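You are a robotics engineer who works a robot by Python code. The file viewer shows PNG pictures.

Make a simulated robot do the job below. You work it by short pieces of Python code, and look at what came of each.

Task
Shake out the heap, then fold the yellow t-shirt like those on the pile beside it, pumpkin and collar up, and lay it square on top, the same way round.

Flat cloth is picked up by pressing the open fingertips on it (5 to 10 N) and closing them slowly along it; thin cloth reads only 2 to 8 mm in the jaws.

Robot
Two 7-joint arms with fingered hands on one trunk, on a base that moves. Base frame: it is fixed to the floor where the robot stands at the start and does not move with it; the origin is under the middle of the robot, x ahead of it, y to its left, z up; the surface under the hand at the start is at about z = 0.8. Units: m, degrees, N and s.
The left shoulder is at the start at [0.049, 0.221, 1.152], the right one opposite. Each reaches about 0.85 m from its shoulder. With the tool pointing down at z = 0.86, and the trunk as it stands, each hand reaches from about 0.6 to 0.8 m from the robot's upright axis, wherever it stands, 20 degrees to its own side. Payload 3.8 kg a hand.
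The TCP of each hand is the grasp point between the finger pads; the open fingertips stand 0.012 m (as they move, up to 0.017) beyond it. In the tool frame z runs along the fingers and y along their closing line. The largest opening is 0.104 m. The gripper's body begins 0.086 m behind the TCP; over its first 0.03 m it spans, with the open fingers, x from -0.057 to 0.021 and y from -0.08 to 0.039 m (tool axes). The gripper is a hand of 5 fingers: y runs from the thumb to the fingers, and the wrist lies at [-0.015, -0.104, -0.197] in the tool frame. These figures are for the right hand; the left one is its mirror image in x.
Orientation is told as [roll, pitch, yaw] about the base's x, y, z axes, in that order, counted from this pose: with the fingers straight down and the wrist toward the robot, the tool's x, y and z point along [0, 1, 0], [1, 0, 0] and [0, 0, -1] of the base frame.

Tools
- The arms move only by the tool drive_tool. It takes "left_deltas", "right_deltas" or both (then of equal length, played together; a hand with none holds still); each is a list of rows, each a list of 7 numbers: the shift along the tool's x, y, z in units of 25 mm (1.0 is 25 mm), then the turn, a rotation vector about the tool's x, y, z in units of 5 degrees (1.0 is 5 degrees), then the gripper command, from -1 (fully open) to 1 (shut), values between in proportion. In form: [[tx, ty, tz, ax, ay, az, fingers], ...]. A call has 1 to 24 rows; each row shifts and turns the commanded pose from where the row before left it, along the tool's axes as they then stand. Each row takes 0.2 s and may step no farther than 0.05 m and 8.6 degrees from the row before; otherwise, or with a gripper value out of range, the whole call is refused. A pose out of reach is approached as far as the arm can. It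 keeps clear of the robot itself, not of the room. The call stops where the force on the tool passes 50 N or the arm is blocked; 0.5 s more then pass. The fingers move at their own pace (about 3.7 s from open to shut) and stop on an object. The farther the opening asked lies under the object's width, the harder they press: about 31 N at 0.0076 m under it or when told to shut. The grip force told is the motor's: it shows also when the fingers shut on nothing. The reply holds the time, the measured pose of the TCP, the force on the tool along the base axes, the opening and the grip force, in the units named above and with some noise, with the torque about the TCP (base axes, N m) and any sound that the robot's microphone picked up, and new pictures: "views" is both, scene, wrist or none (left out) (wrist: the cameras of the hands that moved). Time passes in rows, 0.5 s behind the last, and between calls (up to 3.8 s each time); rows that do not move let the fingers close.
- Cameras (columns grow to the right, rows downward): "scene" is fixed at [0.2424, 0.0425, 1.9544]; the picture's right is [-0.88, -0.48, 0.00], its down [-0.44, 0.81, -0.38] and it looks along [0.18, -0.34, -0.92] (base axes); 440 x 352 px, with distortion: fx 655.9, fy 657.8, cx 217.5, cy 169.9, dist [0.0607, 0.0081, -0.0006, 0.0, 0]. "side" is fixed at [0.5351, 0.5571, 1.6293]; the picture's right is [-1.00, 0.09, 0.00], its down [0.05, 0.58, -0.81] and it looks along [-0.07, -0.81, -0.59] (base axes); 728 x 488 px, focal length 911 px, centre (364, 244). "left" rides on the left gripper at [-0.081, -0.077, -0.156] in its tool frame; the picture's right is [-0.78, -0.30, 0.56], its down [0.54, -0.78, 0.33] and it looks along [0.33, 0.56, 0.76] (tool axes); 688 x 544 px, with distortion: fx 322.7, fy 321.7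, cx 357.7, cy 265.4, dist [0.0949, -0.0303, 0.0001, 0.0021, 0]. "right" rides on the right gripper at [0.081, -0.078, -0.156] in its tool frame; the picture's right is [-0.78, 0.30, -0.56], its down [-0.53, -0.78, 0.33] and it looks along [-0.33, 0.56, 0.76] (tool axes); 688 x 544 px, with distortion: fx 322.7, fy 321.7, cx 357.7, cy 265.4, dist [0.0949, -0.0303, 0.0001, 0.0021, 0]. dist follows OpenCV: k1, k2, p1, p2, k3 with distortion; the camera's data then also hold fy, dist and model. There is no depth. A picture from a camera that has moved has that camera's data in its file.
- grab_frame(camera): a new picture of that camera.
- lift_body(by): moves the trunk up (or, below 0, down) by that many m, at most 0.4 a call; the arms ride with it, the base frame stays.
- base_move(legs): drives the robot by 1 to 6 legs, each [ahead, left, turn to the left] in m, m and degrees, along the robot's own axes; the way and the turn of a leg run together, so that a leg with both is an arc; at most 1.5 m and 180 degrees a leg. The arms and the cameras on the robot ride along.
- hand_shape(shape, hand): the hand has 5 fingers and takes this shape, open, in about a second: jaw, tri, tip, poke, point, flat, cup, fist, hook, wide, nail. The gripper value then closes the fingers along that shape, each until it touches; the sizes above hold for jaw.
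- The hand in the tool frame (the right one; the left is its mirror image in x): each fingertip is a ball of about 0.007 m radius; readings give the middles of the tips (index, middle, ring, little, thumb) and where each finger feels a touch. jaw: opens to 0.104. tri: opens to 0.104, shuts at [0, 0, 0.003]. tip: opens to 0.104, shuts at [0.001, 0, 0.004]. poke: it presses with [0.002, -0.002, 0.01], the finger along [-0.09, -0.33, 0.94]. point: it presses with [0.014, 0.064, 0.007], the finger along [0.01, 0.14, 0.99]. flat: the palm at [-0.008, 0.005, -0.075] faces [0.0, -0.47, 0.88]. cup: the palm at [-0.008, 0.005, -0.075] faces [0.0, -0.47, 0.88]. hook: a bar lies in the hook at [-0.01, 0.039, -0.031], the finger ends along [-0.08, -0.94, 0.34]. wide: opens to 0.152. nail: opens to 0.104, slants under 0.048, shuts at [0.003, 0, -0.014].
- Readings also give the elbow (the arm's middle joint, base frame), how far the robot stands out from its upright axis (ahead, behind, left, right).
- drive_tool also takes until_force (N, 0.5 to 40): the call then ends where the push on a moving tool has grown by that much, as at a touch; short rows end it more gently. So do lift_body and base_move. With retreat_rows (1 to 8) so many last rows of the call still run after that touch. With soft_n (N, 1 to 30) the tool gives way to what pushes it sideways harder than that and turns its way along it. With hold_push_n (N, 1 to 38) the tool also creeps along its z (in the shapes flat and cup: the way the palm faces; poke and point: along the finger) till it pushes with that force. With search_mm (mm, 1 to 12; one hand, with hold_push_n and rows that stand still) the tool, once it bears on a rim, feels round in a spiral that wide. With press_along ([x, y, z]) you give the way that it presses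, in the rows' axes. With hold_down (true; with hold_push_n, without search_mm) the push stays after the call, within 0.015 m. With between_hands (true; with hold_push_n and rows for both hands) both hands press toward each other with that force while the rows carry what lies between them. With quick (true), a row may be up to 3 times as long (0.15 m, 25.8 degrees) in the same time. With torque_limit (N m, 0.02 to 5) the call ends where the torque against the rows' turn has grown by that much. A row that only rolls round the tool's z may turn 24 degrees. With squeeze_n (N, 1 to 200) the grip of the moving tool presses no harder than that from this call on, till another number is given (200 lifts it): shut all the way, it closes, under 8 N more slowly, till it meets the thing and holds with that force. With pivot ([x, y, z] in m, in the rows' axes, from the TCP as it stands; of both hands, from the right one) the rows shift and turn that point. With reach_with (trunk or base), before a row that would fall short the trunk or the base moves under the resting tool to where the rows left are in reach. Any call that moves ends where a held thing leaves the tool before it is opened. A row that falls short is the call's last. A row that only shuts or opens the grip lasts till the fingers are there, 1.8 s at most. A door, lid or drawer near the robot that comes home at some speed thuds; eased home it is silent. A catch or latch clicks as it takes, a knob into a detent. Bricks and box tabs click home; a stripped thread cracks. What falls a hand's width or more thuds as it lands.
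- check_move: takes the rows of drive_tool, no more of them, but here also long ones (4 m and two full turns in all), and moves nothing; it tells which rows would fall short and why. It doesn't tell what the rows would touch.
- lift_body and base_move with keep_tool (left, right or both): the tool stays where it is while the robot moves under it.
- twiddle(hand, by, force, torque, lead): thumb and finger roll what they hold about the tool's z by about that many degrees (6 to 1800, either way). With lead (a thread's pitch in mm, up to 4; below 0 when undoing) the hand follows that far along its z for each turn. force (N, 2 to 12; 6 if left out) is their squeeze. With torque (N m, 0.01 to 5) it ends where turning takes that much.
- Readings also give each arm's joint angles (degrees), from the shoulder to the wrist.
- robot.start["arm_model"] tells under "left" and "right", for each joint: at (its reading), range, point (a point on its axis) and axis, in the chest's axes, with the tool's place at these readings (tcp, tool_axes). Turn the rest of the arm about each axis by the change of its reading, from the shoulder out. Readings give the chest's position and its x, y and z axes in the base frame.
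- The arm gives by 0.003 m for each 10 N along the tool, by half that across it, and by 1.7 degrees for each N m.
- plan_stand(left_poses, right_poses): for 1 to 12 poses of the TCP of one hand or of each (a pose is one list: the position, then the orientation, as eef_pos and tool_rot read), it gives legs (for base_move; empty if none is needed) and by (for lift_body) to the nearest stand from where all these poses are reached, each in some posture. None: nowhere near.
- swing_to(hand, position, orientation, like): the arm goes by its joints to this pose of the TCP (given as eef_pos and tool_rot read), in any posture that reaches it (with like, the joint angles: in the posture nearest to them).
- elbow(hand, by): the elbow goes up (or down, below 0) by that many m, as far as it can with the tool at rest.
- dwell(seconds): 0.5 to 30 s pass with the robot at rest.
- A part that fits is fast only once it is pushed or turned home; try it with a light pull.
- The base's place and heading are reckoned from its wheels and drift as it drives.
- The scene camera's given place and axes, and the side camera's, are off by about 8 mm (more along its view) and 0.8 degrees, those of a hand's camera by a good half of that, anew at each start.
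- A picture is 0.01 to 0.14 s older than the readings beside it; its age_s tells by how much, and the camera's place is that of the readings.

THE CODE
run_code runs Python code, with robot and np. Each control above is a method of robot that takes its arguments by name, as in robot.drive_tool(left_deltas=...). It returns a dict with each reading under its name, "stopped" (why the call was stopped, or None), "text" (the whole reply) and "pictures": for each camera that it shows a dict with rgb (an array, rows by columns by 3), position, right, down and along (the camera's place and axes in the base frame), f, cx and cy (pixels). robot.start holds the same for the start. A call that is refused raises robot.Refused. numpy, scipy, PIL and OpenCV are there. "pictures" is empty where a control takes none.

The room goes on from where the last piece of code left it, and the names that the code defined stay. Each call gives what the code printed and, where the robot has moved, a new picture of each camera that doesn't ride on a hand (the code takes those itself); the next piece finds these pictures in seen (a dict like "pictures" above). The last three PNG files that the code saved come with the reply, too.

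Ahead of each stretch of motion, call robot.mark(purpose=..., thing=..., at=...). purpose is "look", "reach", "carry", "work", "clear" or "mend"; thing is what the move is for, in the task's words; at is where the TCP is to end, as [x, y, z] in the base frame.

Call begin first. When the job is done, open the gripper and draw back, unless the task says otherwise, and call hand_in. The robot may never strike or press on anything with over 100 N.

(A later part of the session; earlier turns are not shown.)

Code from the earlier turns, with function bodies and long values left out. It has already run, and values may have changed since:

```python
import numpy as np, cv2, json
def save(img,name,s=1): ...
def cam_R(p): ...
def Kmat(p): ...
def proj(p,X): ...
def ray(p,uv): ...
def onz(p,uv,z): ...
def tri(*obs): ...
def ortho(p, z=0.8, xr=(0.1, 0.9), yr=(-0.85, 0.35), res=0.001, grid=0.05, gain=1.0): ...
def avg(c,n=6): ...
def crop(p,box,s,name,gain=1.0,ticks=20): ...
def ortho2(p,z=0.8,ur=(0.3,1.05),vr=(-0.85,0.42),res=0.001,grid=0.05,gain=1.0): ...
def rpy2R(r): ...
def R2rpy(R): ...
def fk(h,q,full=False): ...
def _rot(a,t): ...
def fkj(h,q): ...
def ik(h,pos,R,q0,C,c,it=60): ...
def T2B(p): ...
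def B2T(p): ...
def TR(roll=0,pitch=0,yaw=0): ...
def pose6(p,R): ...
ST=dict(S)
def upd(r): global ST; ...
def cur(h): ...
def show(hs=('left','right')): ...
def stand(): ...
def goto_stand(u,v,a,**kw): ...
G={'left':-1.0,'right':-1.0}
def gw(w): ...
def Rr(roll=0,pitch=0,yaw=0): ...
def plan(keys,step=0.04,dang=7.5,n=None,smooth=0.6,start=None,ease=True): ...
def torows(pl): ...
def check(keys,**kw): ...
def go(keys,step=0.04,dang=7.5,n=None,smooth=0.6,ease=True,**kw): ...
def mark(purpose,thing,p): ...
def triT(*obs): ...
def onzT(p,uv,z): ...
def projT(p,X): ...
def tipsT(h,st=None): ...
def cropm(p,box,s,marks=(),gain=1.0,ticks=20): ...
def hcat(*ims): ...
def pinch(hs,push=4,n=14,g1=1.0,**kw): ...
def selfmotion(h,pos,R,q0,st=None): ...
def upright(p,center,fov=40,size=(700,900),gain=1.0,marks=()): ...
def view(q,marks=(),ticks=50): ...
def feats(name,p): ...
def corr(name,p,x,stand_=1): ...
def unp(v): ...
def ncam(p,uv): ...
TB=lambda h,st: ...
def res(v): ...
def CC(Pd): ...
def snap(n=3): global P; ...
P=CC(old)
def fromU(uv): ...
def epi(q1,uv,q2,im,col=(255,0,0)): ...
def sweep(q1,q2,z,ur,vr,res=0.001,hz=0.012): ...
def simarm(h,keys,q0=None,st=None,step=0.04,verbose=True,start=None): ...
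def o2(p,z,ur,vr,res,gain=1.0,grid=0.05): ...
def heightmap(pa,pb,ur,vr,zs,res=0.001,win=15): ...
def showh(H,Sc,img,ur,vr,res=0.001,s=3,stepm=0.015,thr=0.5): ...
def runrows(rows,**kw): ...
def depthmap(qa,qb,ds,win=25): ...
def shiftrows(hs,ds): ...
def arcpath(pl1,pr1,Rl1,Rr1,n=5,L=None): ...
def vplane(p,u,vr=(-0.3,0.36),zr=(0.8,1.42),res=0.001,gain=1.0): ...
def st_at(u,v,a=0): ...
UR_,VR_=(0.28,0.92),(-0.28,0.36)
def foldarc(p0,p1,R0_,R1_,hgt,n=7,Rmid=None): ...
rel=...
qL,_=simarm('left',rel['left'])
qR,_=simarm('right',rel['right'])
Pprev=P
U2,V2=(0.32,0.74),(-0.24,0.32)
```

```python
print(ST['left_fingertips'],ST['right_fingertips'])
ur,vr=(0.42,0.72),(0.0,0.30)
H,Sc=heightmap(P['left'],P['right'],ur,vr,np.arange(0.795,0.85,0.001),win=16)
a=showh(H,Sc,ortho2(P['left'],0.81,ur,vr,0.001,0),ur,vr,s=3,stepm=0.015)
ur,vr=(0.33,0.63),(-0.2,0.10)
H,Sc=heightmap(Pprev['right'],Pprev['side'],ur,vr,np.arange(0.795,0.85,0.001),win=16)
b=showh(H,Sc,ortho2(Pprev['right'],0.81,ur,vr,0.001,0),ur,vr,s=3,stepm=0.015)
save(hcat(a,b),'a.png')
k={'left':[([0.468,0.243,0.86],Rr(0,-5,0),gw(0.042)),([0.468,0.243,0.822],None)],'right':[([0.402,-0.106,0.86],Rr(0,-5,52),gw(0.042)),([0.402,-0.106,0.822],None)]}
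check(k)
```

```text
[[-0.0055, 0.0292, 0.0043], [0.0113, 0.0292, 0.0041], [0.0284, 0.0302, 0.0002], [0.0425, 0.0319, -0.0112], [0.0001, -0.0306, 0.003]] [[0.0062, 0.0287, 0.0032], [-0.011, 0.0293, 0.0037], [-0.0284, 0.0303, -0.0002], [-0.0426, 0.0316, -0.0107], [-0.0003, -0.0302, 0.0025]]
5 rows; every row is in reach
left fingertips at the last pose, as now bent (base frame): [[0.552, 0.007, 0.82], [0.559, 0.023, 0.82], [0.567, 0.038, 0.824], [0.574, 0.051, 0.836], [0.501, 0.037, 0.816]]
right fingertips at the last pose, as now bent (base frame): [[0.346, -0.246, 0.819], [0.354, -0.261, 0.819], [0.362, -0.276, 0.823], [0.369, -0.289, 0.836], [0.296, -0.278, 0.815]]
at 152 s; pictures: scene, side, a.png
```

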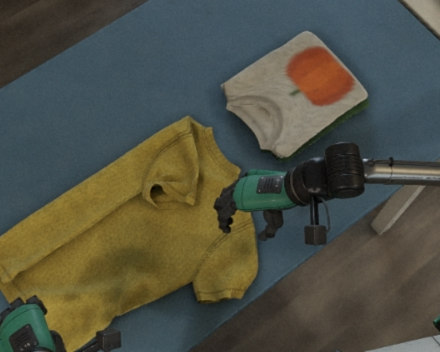

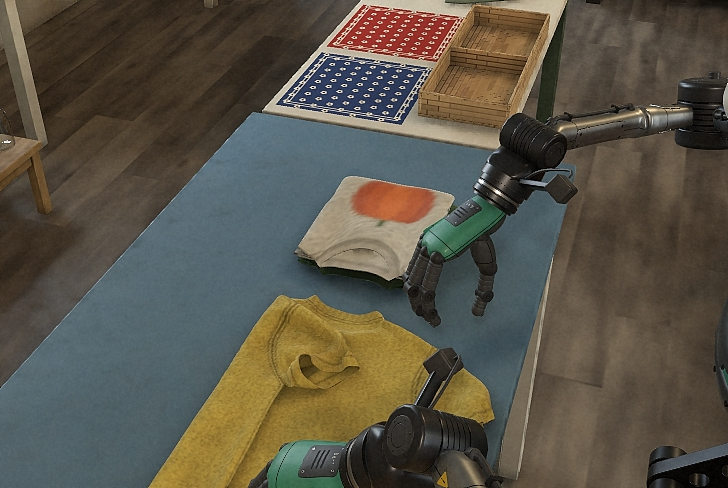

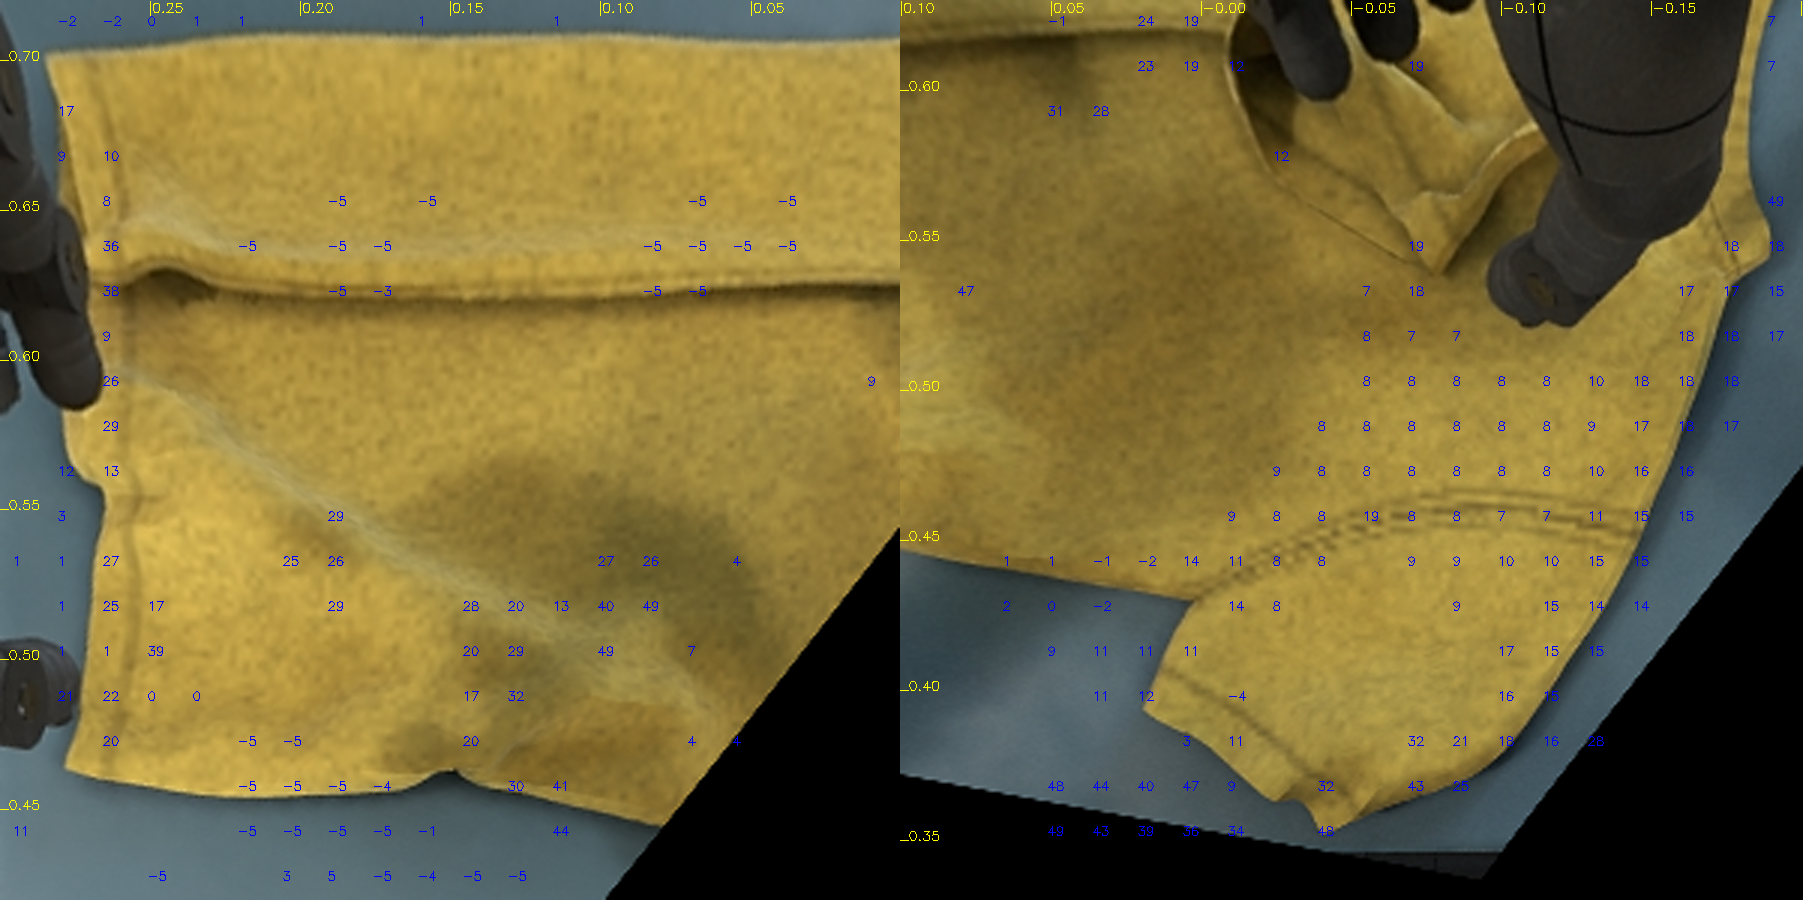

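```python
mark('reach','yellow t-shirt (near sleeve and hem corner)',[0.402,-0.106,0.815])
k={'left':[([0.467,0.243,0.86],Rr(0,-5,0),gw(0.042)),([0.467,0.243,0.818],None)],'right':[([0.401,-0.106,0.86],Rr(0,-5,52),gw(0.042)),([0.401,-0.106,0.818],None)]}
r=go(k,step=0.025)
def still(hs,n,**kw): return runrows({h:[[0,0,0,0,0,0,G[h]]]*n for h in hs},**kw)
r=still(['left','right'],4,hold_push_n=3);show();print(tipsT('left').round(4),tipsT('right').round(4))
snap(1)
save(hcat(cropm(P['left'],(220,180,520,480),2.6,tipsT('left')),cropm(P['right'],(200,180,500,480),2.6,tipsT('right'))),'a.png')
```

```text
| left_mean force: [-0.04, 0.13, 1.98] | left_touch: [-, -, -, -, [-0.0042, -0.0315, 0.0121]] | right_mean force: [-0.21, -0.12, 1.74] | right_touch: [-, -, -, -, [0.0041, -0.0315, 0.0116]]
t 155.1 stopped None
left T [0.4691 0.2431 0.8148] rpy [-0.2 -4.7 -0.2] F [0.1 0.6 5.9] w 0.0422 gf 0.1 q [58.7, 75.7, -77.5, 128.0, 26.0, -55.9, 71.6] elb [0.14 0.5  1.09]
right T [ 0.403  -0.106   0.8153] rpy [ 0.3 -4.9 51.9] F [ 0.1 -0.2  4.7] w 0.042 gf 0.1 q [36.1, 64.6, -53.8, 129.6, 54.0, -46.1, 7.3] elb [ 0.14 -0.47  1.03]
[[0.4972 0.237  0.8136]
 [0.4972 0.2543 0.8135]
 [0.4978 0.2708 0.8176]
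 [0.4988 0.286  0.829 ]
 [0.4413 0.243  0.809 ]] [[ 0.4159 -0.0791  0.8143]
 [ 0.4302 -0.0895  0.8146]
 [ 0.4424 -0.1005  0.8171]
 [ 0.4556 -0.1084  0.8292]
 [ 0.3851 -0.129   0.8094]]
at 155 s; pictures: scene, side, a.png
```

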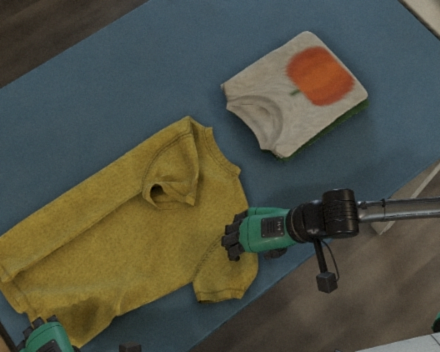

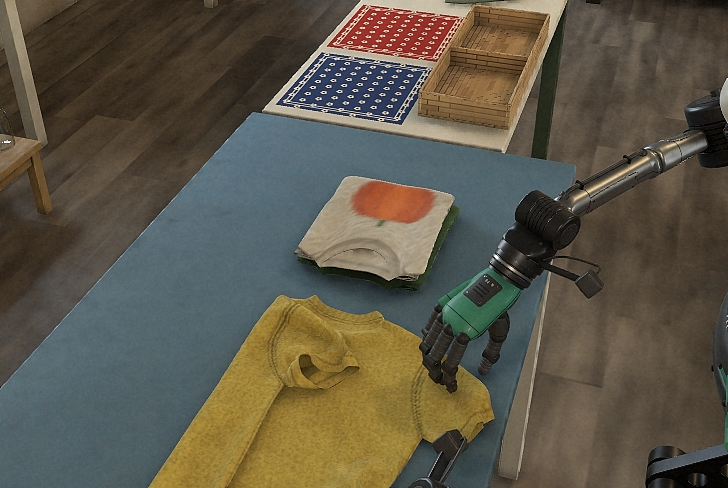

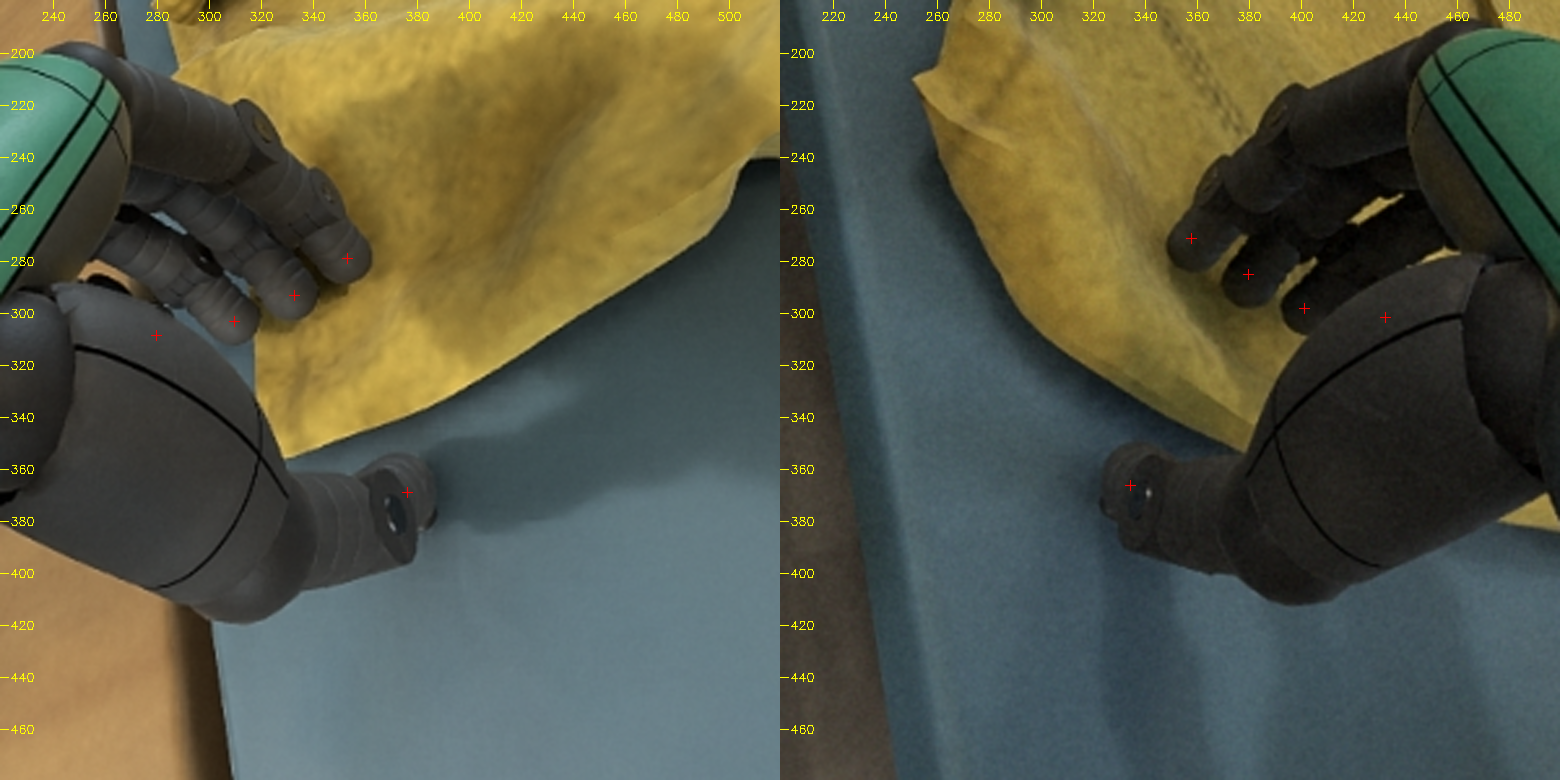

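```python
def closeon(hs,n=9,dz=0.0012,push=3,sq=14):
    rows={h:[[0,0,dz/n/0.025,0,0,0,float(g)] for g in np.linspace(G[h],gw(0.006),n+1)[1:]]+[[0,0,0,0,0,0,1.0]] for h in hs}
    return runrows(rows,hold_push_n=push,squeeze_n=sq) if push else runrows(rows,squeeze_n=sq)
r=closeon(['left','right']);show();print(ST['left_fingertips'],ST['right_fingertips'])
snap(1)
save(hcat(cropm(P['left'],(220,180,520,480),2.6,tipsT('left')),cropm(P['right'],(200,180,500,480),2.6,tipsT('right'))),'a.png')
```

```text
t 159.2 stopped None
left T [0.469  0.2425 0.8119] rpy [-0.1 -4.8 -0.2] F [-0.4 -0.2  2.7] w 0.01 gf 14.3 q [58.3, 75.5, -77.6, 127.9, 25.2, -55.8, 72.1] elb [0.14 0.5  1.09]
right T [ 0.403  -0.1053  0.8122] rpy [ 0.3 -5.  51.9] F [ 0.  -0.3  3.1] w 0.0106 gf 13.6 q [35.7, 64.5, -54.0, 129.3, 53.5, -45.6, 7.3] elb [ 0.14 -0.47  1.03]
[[-0.0056, 0.0121, 0.0038], [0.011, 0.0108, 0.0018], [0.0262, 0.0086, 0.0005], [0.0432, 0.0114, -0.0115], [-0.0009, -0.0028, 0.0007]] [[0.0056, 0.011, 0.0026], [-0.01, 0.0132, 0.0028], [-0.0281, 0.0085, 0.0015], [-0.0434, 0.011, -0.0128], [0.001, -0.0031, 0.0007]]
at 159 s; pictures: scene, side, a.png
```

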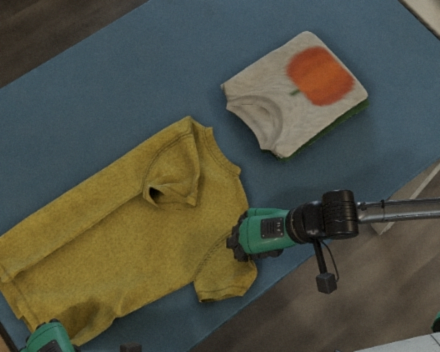

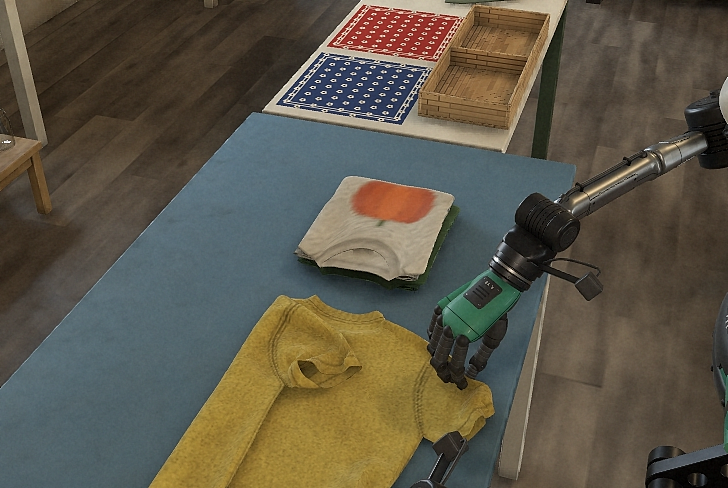

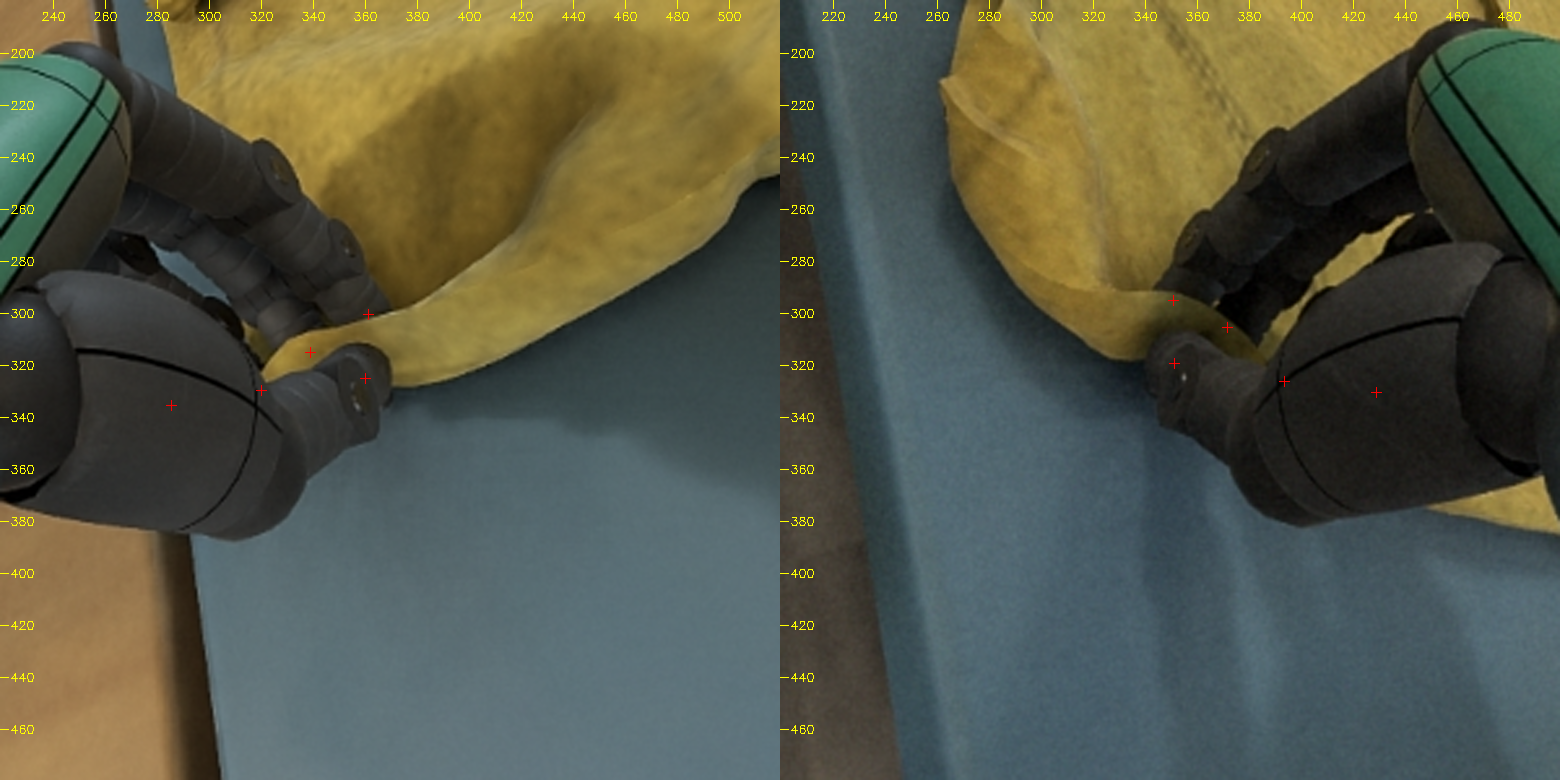

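```python
mark('work','yellow t-shirt (fold the near side in)',[0.60,-0.108,0.845])
r=go({'left':[([0.464,0.243,0.826],None),([0.452,0.244,0.838],Rr(0,-8,0))],'right':[([0.403,-0.106,0.826],None),([0.407,-0.106,0.845],Rr(5,-6,50))]},step=0.01);show()
snap(2)
save(hcat(ortho2(P['scene'],0.81,U2,V2,0.0007,gain=1.5),ortho2(P['right'],0.81,U2,V2,0.0007)),'a.png');save(hcat(P['left']['rgb'],P['right']['rgb']),'b.png')
```

```text
t 161.2 stopped None
left T [0.4524 0.2441 0.8364] rpy [-0.1 -8.   0.3] F [ 0.4 -0.1 -0.3] w 0.0104 gf 14.1 q [57.5, 80.6, -76.6, 134.8, 21.6, -57.0, 75.9] elb [0.13 0.51 1.11]
right T [ 0.4067 -0.1056  0.8424] rpy [ 4.6 -5.9 50.4] F [ 0.  -0.3  0. ] w 0.0104 gf 13.9 q [38.2, 66.3, -51.1, 129.9, 63.0, -46.6, 6.5] elb [ 0.14 -0.48  1.04]
at 161 s; pictures: scene, side, a.png, b.png
```

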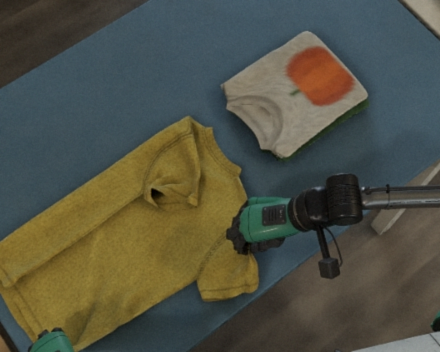

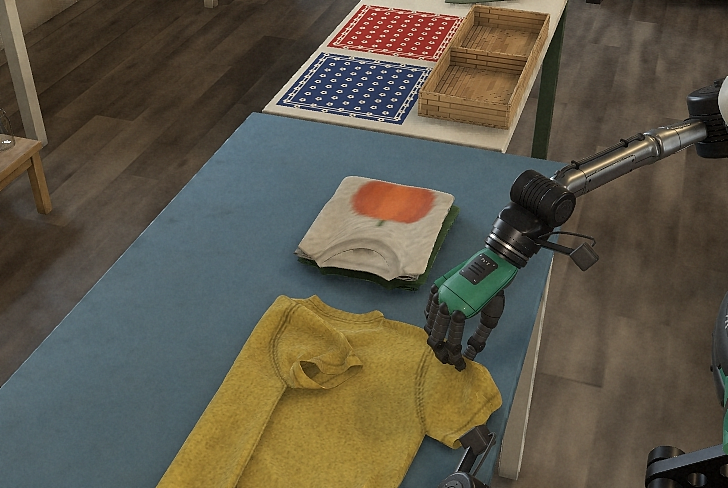

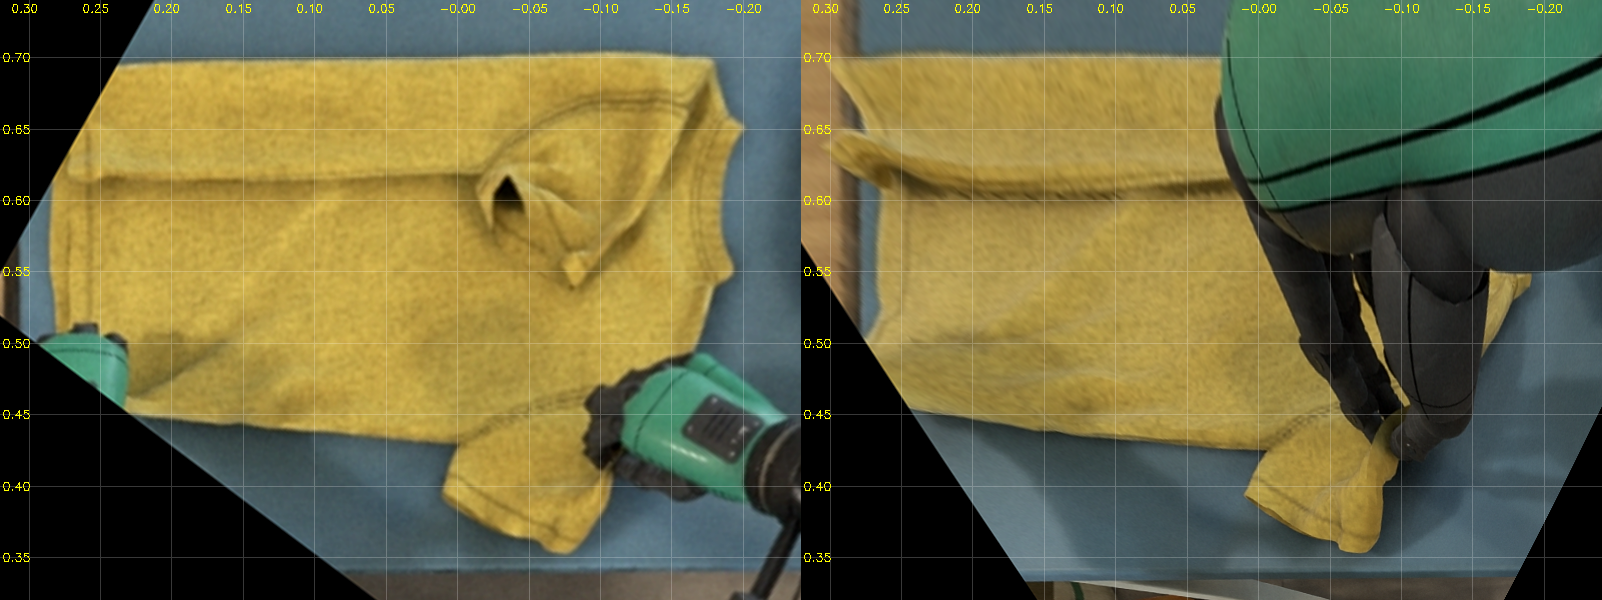

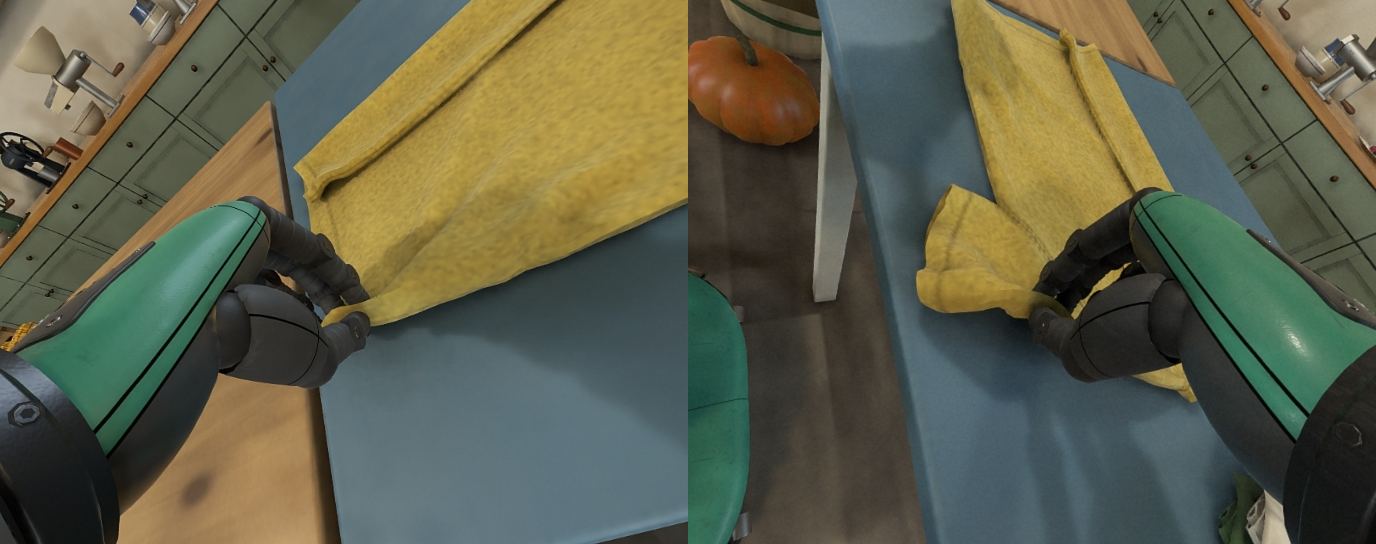

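```python
pl_,Rl_=cur('left');pr_,Rr_=cur('right')
k={'left':foldarc(pl_,[0.552,0.244,0.830],Rl_,Rr(0,20,0),0.032),'right':foldarc(pr_,[0.582,-0.106,0.845],Rr_,Rr(18,15,-28),0.065,Rmid=Rr(38,0,12))}
r=check(k,step=0.02,dang=6)
if 'every row' in r['text']:
    r=go(k,step=0.02,dang=6);show()
    snap(3)
    save(hcat(ortho2(P['scene'],0.81,U2,V2,0.0007,gain=1.5),ortho2(P['side'],0.81,U2,V2,0.0007)),'a.png');save(hcat(P['left']['rgb'],P['right']['rgb']),'b.png')
    save(hcat(ortho2(P['left'],0.81,U2,V2,0.0007),ortho2(P['right'],0.81,U2,V2,0.0007)),'c.png')
```

```text
17 rows; every row is in reach
left fingertips at the last pose, as now bent (base frame): [[0.61, -0.018, 0.823], [0.616, -0.003, 0.825], [0.622, 0.013, 0.827], [0.634, 0.025, 0.838], [0.601, -0.008, 0.831]]
right fingertips at the last pose, as now bent (base frame): [[0.496, -0.345, 0.842], [0.484, -0.355, 0.836], [0.467, -0.361, 0.834], [0.455, -0.376, 0.841], [0.483, -0.338, 0.847]]
t 165.4 stopped None
left T [0.5524 0.2445 0.8303] rpy [ 0.1 20.1 -0. ] F [-0.6 -0.4  0.1] w 0.0102 gf 14.4 q [72.4, 52.7, -72.5, 92.4, 63.9, -74.3, 39.7] elb [0.25 0.44 1.07]
right T [ 0.5813 -0.1069  0.8448] rpy [ 17.9  15.1 -28.3] F [ 0.  -0.1  0.4] w 0.008 gf 14.4 q [56.9, 35.5, -54.2, 96.7, 40.1, -81.3, 83.3] elb [ 0.26 -0.37  1.  ]
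at 166 s; pictures: scene, side, a.png, b.png, c.png
```

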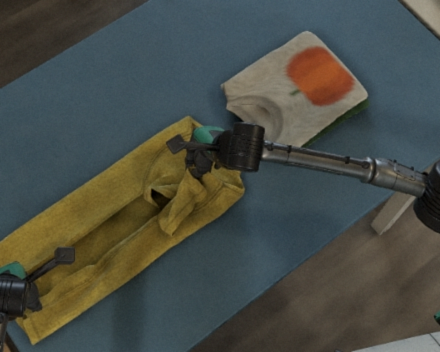

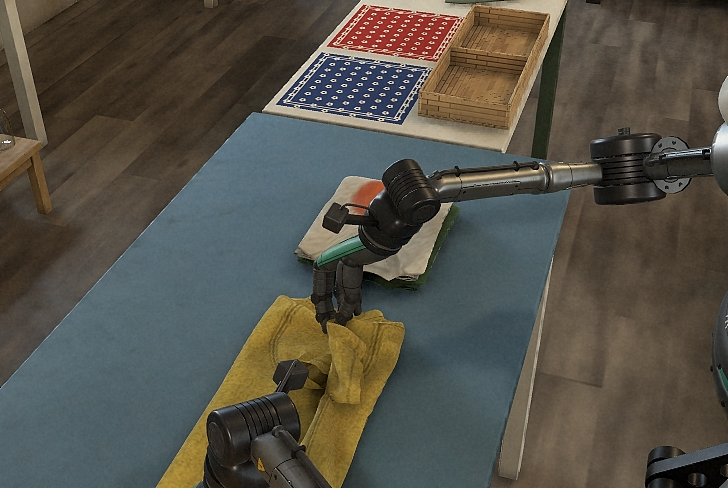

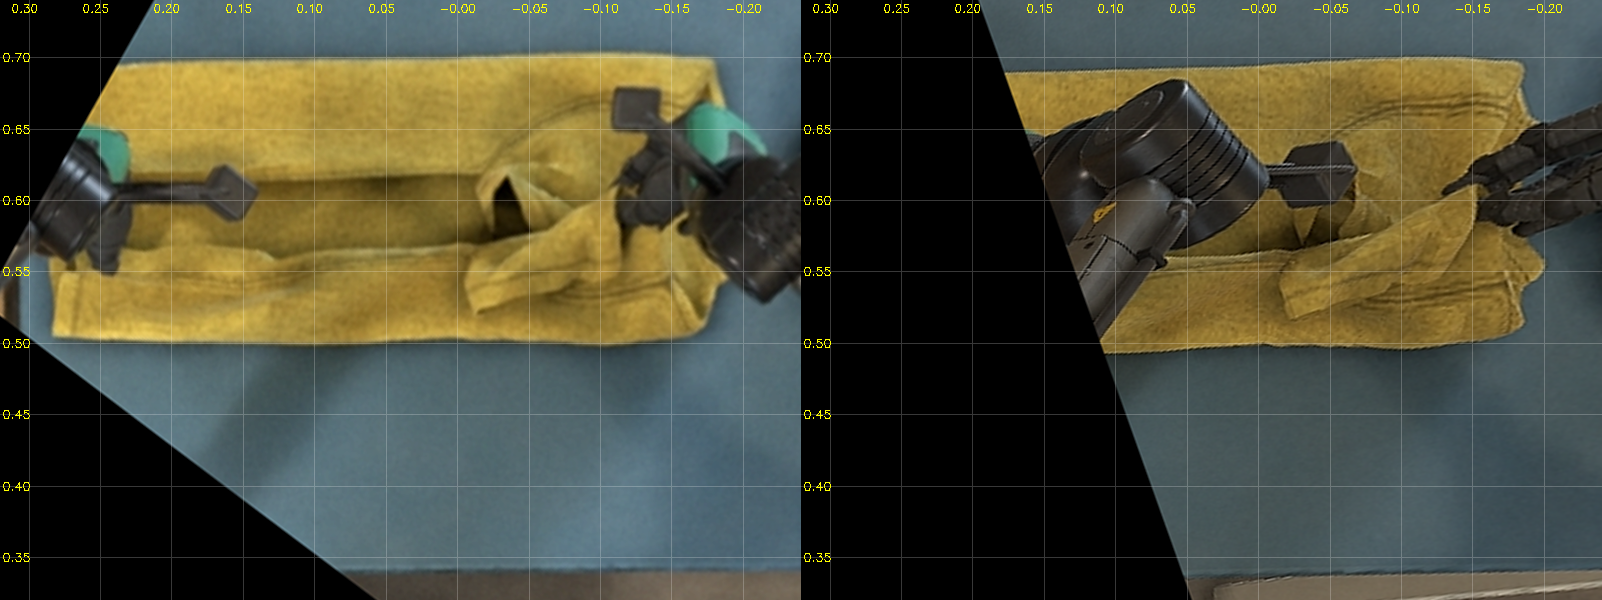

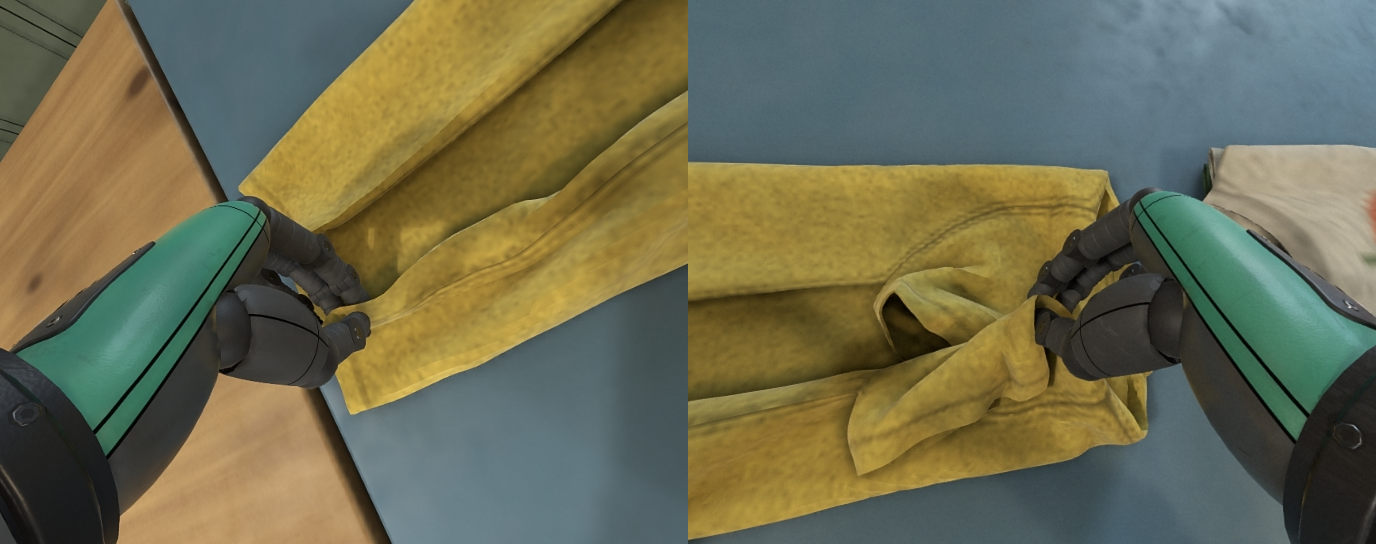

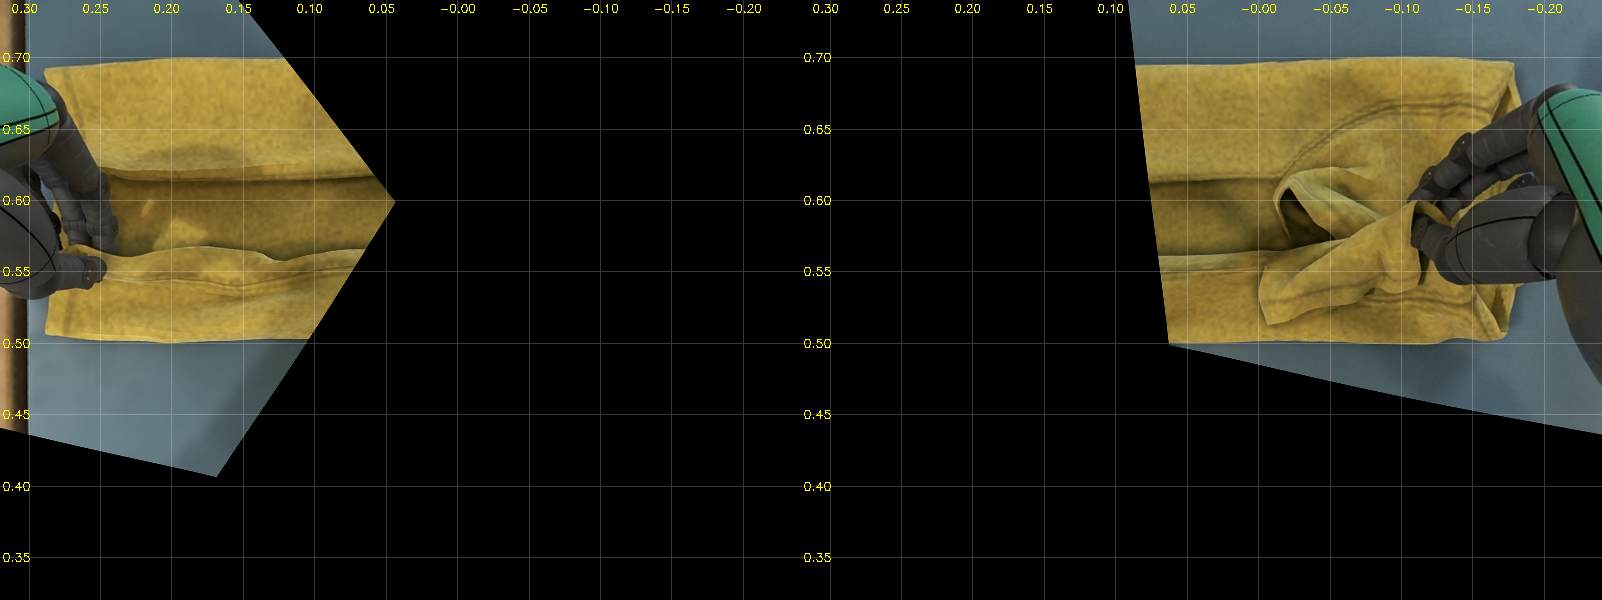

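```python
k={'right':[([0.581,-0.105,0.858],Rr(10,20,-48)),([0.586,-0.103,0.848],Rr(0,28,-68))],'left':[([0.553,0.244,0.829],None),([0.555,0.244,0.827],Rr(0,24,0))]}
r=check(k,step=0.02,dang=7)
if 'every row' in r['text']:
    r=go(k,step=0.02,dang=7);show()
    snap(2)
    save(hcat(ortho2(P['scene'],0.82,(0.46,0.74),(-0.24,0.1),0.0005,gain=1.5),ortho2(P['right'],0.82,(0.46,0.74),(-0.24,0.1),0.0005)),'a.png');save(hcat(crop(P['side'],(200,260,440,460),3,None),P['right']['rgb']),'b.png')
```

```text
7 rows; every row is in reach
left fingertips at the last pose, as now bent (base frame): [[0.612, -0.019, 0.819], [0.618, -0.004, 0.821], [0.624, 0.011, 0.823], [0.636, 0.023, 0.834], [0.603, -0.009, 0.828]]
right fingertips at the last pose, as now bent (base frame): [[0.497, -0.347, 0.84], [0.48, -0.348, 0.84], [0.462, -0.344, 0.844], [0.446, -0.351, 0.855], [0.49, -0.336, 0.85]]
t 167.5 stopped None
left T [0.5547 0.244  0.827 ] rpy [ 0.3 23.7  0.1] F [ 0.1 -0.4  0. ] w 0.0102 gf 13.8 q [73.1, 49.8, -72.6, 87.8, 66.2, -77.0, 37.2] elb [0.26 0.43 1.07]
right T [ 0.5864 -0.1025  0.8489] rpy [  0.2  28.3 -67.9] F [ 0.3 -0.6  0.7] w 0.008 gf 13.0 q [64.5, 19.3, -50.5, 74.4, 42.8, -106.0, 104.6] elb [ 0.31 -0.29  1.01]
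at 168 s; pictures: scene, side, a.png, b.png
```

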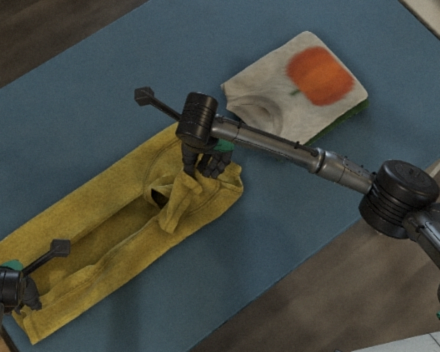

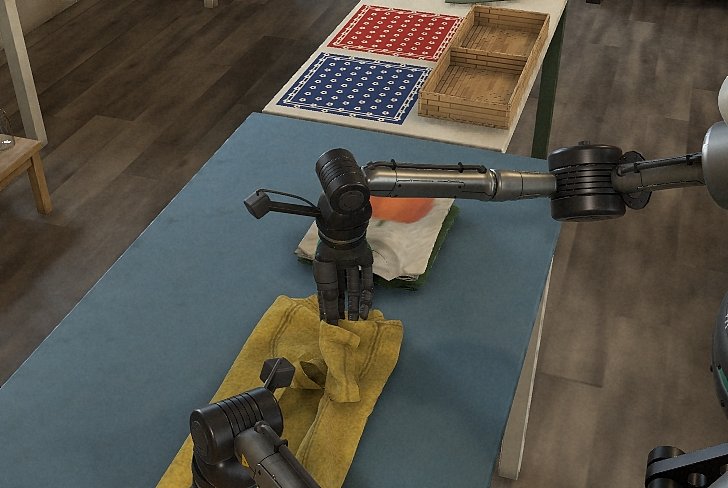

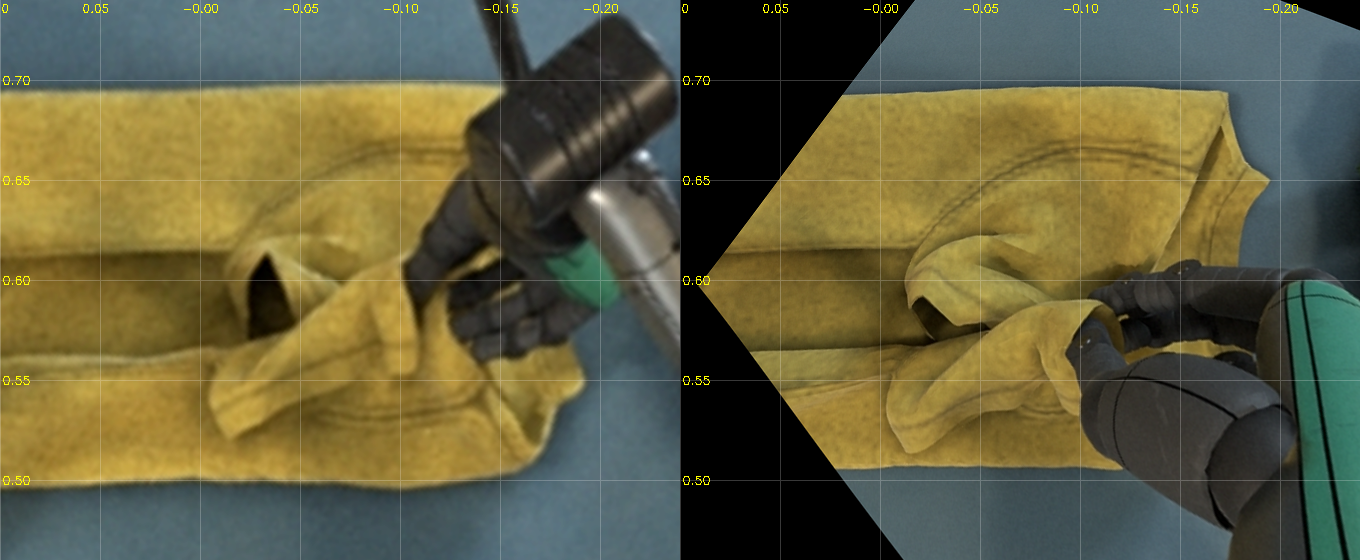

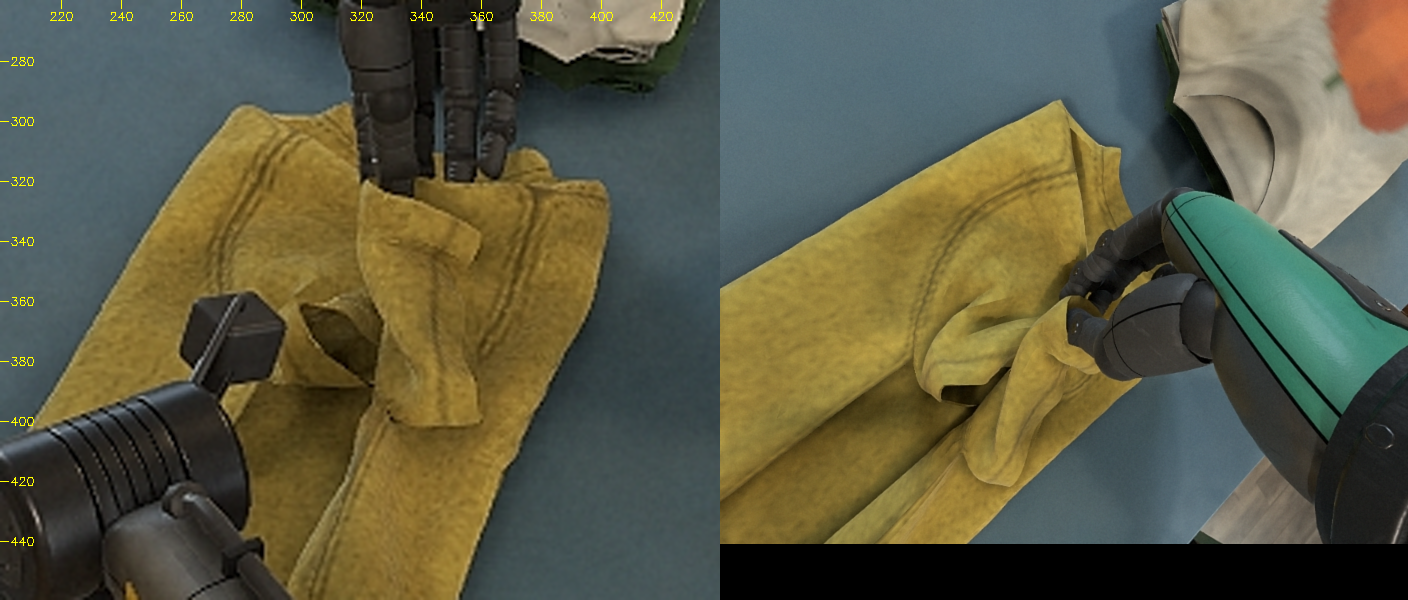

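```python
rel={'left':[([0.557,0.244,0.827],Rr(0,22,0),gw(0.012)),([0.566,0.244,0.828],Rr(0,14,0),gw(0.03)),([0.585,0.244,0.832],Rr(0,8,0),gw(0.036)),([0.605,0.244,0.848],Rr(0,4,0),gw(0.04)),([0.59,0.25,0.92],Rr(-5,0,-10),gw(0.044))],
     'right':[([0.586,-0.101,0.847],Rr(0,24,-68),gw(0.012)),([0.588,-0.094,0.845],Rr(0,14,-66),gw(0.034)),([0.615,-0.08,0.846],Rr(0,8,-60),gw(0.036)),([0.648,-0.07,0.852],Rr(0,4,-52),gw(0.04)),([0.64,-0.08,0.92],Rr(5,0,-35),gw(0.044))]}
r=check(rel)
if 'every row' in r['text']:
    mark('clear','yellow t-shirt (near flap)',rel['right'][-1][0])
    r=go({h:rel[h][:2] for h in rel},n=6,ease=False,smooth=0)
    r=go({h:rel[h][2:] for h in rel},step=0.018,dang=6);show()
    snap(3)
    save(hcat(ortho2(P['scene'],0.815,(0.44,0.76),V2,0.0007,gain=1.5),ortho2(P['side'],0.815,(0.44,0.76),V2,0.0007)),'a.png');save(hcat(P['left']['rgb'],P['right']['rgb']),'b.png')
```

```text
8 rows; every row is in reach
left fingertips at the last pose, as now bent (base frame): [[0.647, -0.031, 0.917], [0.655, -0.017, 0.917], [0.663, -0.002, 0.917], [0.674, 0.012, 0.928], [0.638, -0.018, 0.92]]
right fingertips at the last pose, as now bent (base frame): [[0.56, -0.347, 0.916], [0.546, -0.356, 0.916], [0.528, -0.361, 0.916], [0.515, -0.371, 0.928], [0.546, -0.339, 0.92]]
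t 175.4 stopped None
left T [0.5903 0.2501 0.9204] rpy [ -5.1   0.  -10. ] F [ 0.1  0.4 -0.1] w 0.0422 gf 0.1 q [74.2, 62.8, -66.9, 101.4, 66.3, -58.9, 31.4] elb [0.21 0.47 1.1 ]
right T [ 0.6402 -0.0792  0.9204] rpy [  4.9   0.3 -35.1] F [ 0.1 -0.3  0.3] w 0.0418 gf 0.1 q [76.5, 20.0, -66.2, 81.6, 30.4, -95.6, 85.5] elb [ 0.33 -0.29  1.06]
at 175 s; pictures: scene, side, a.png, b.png
```

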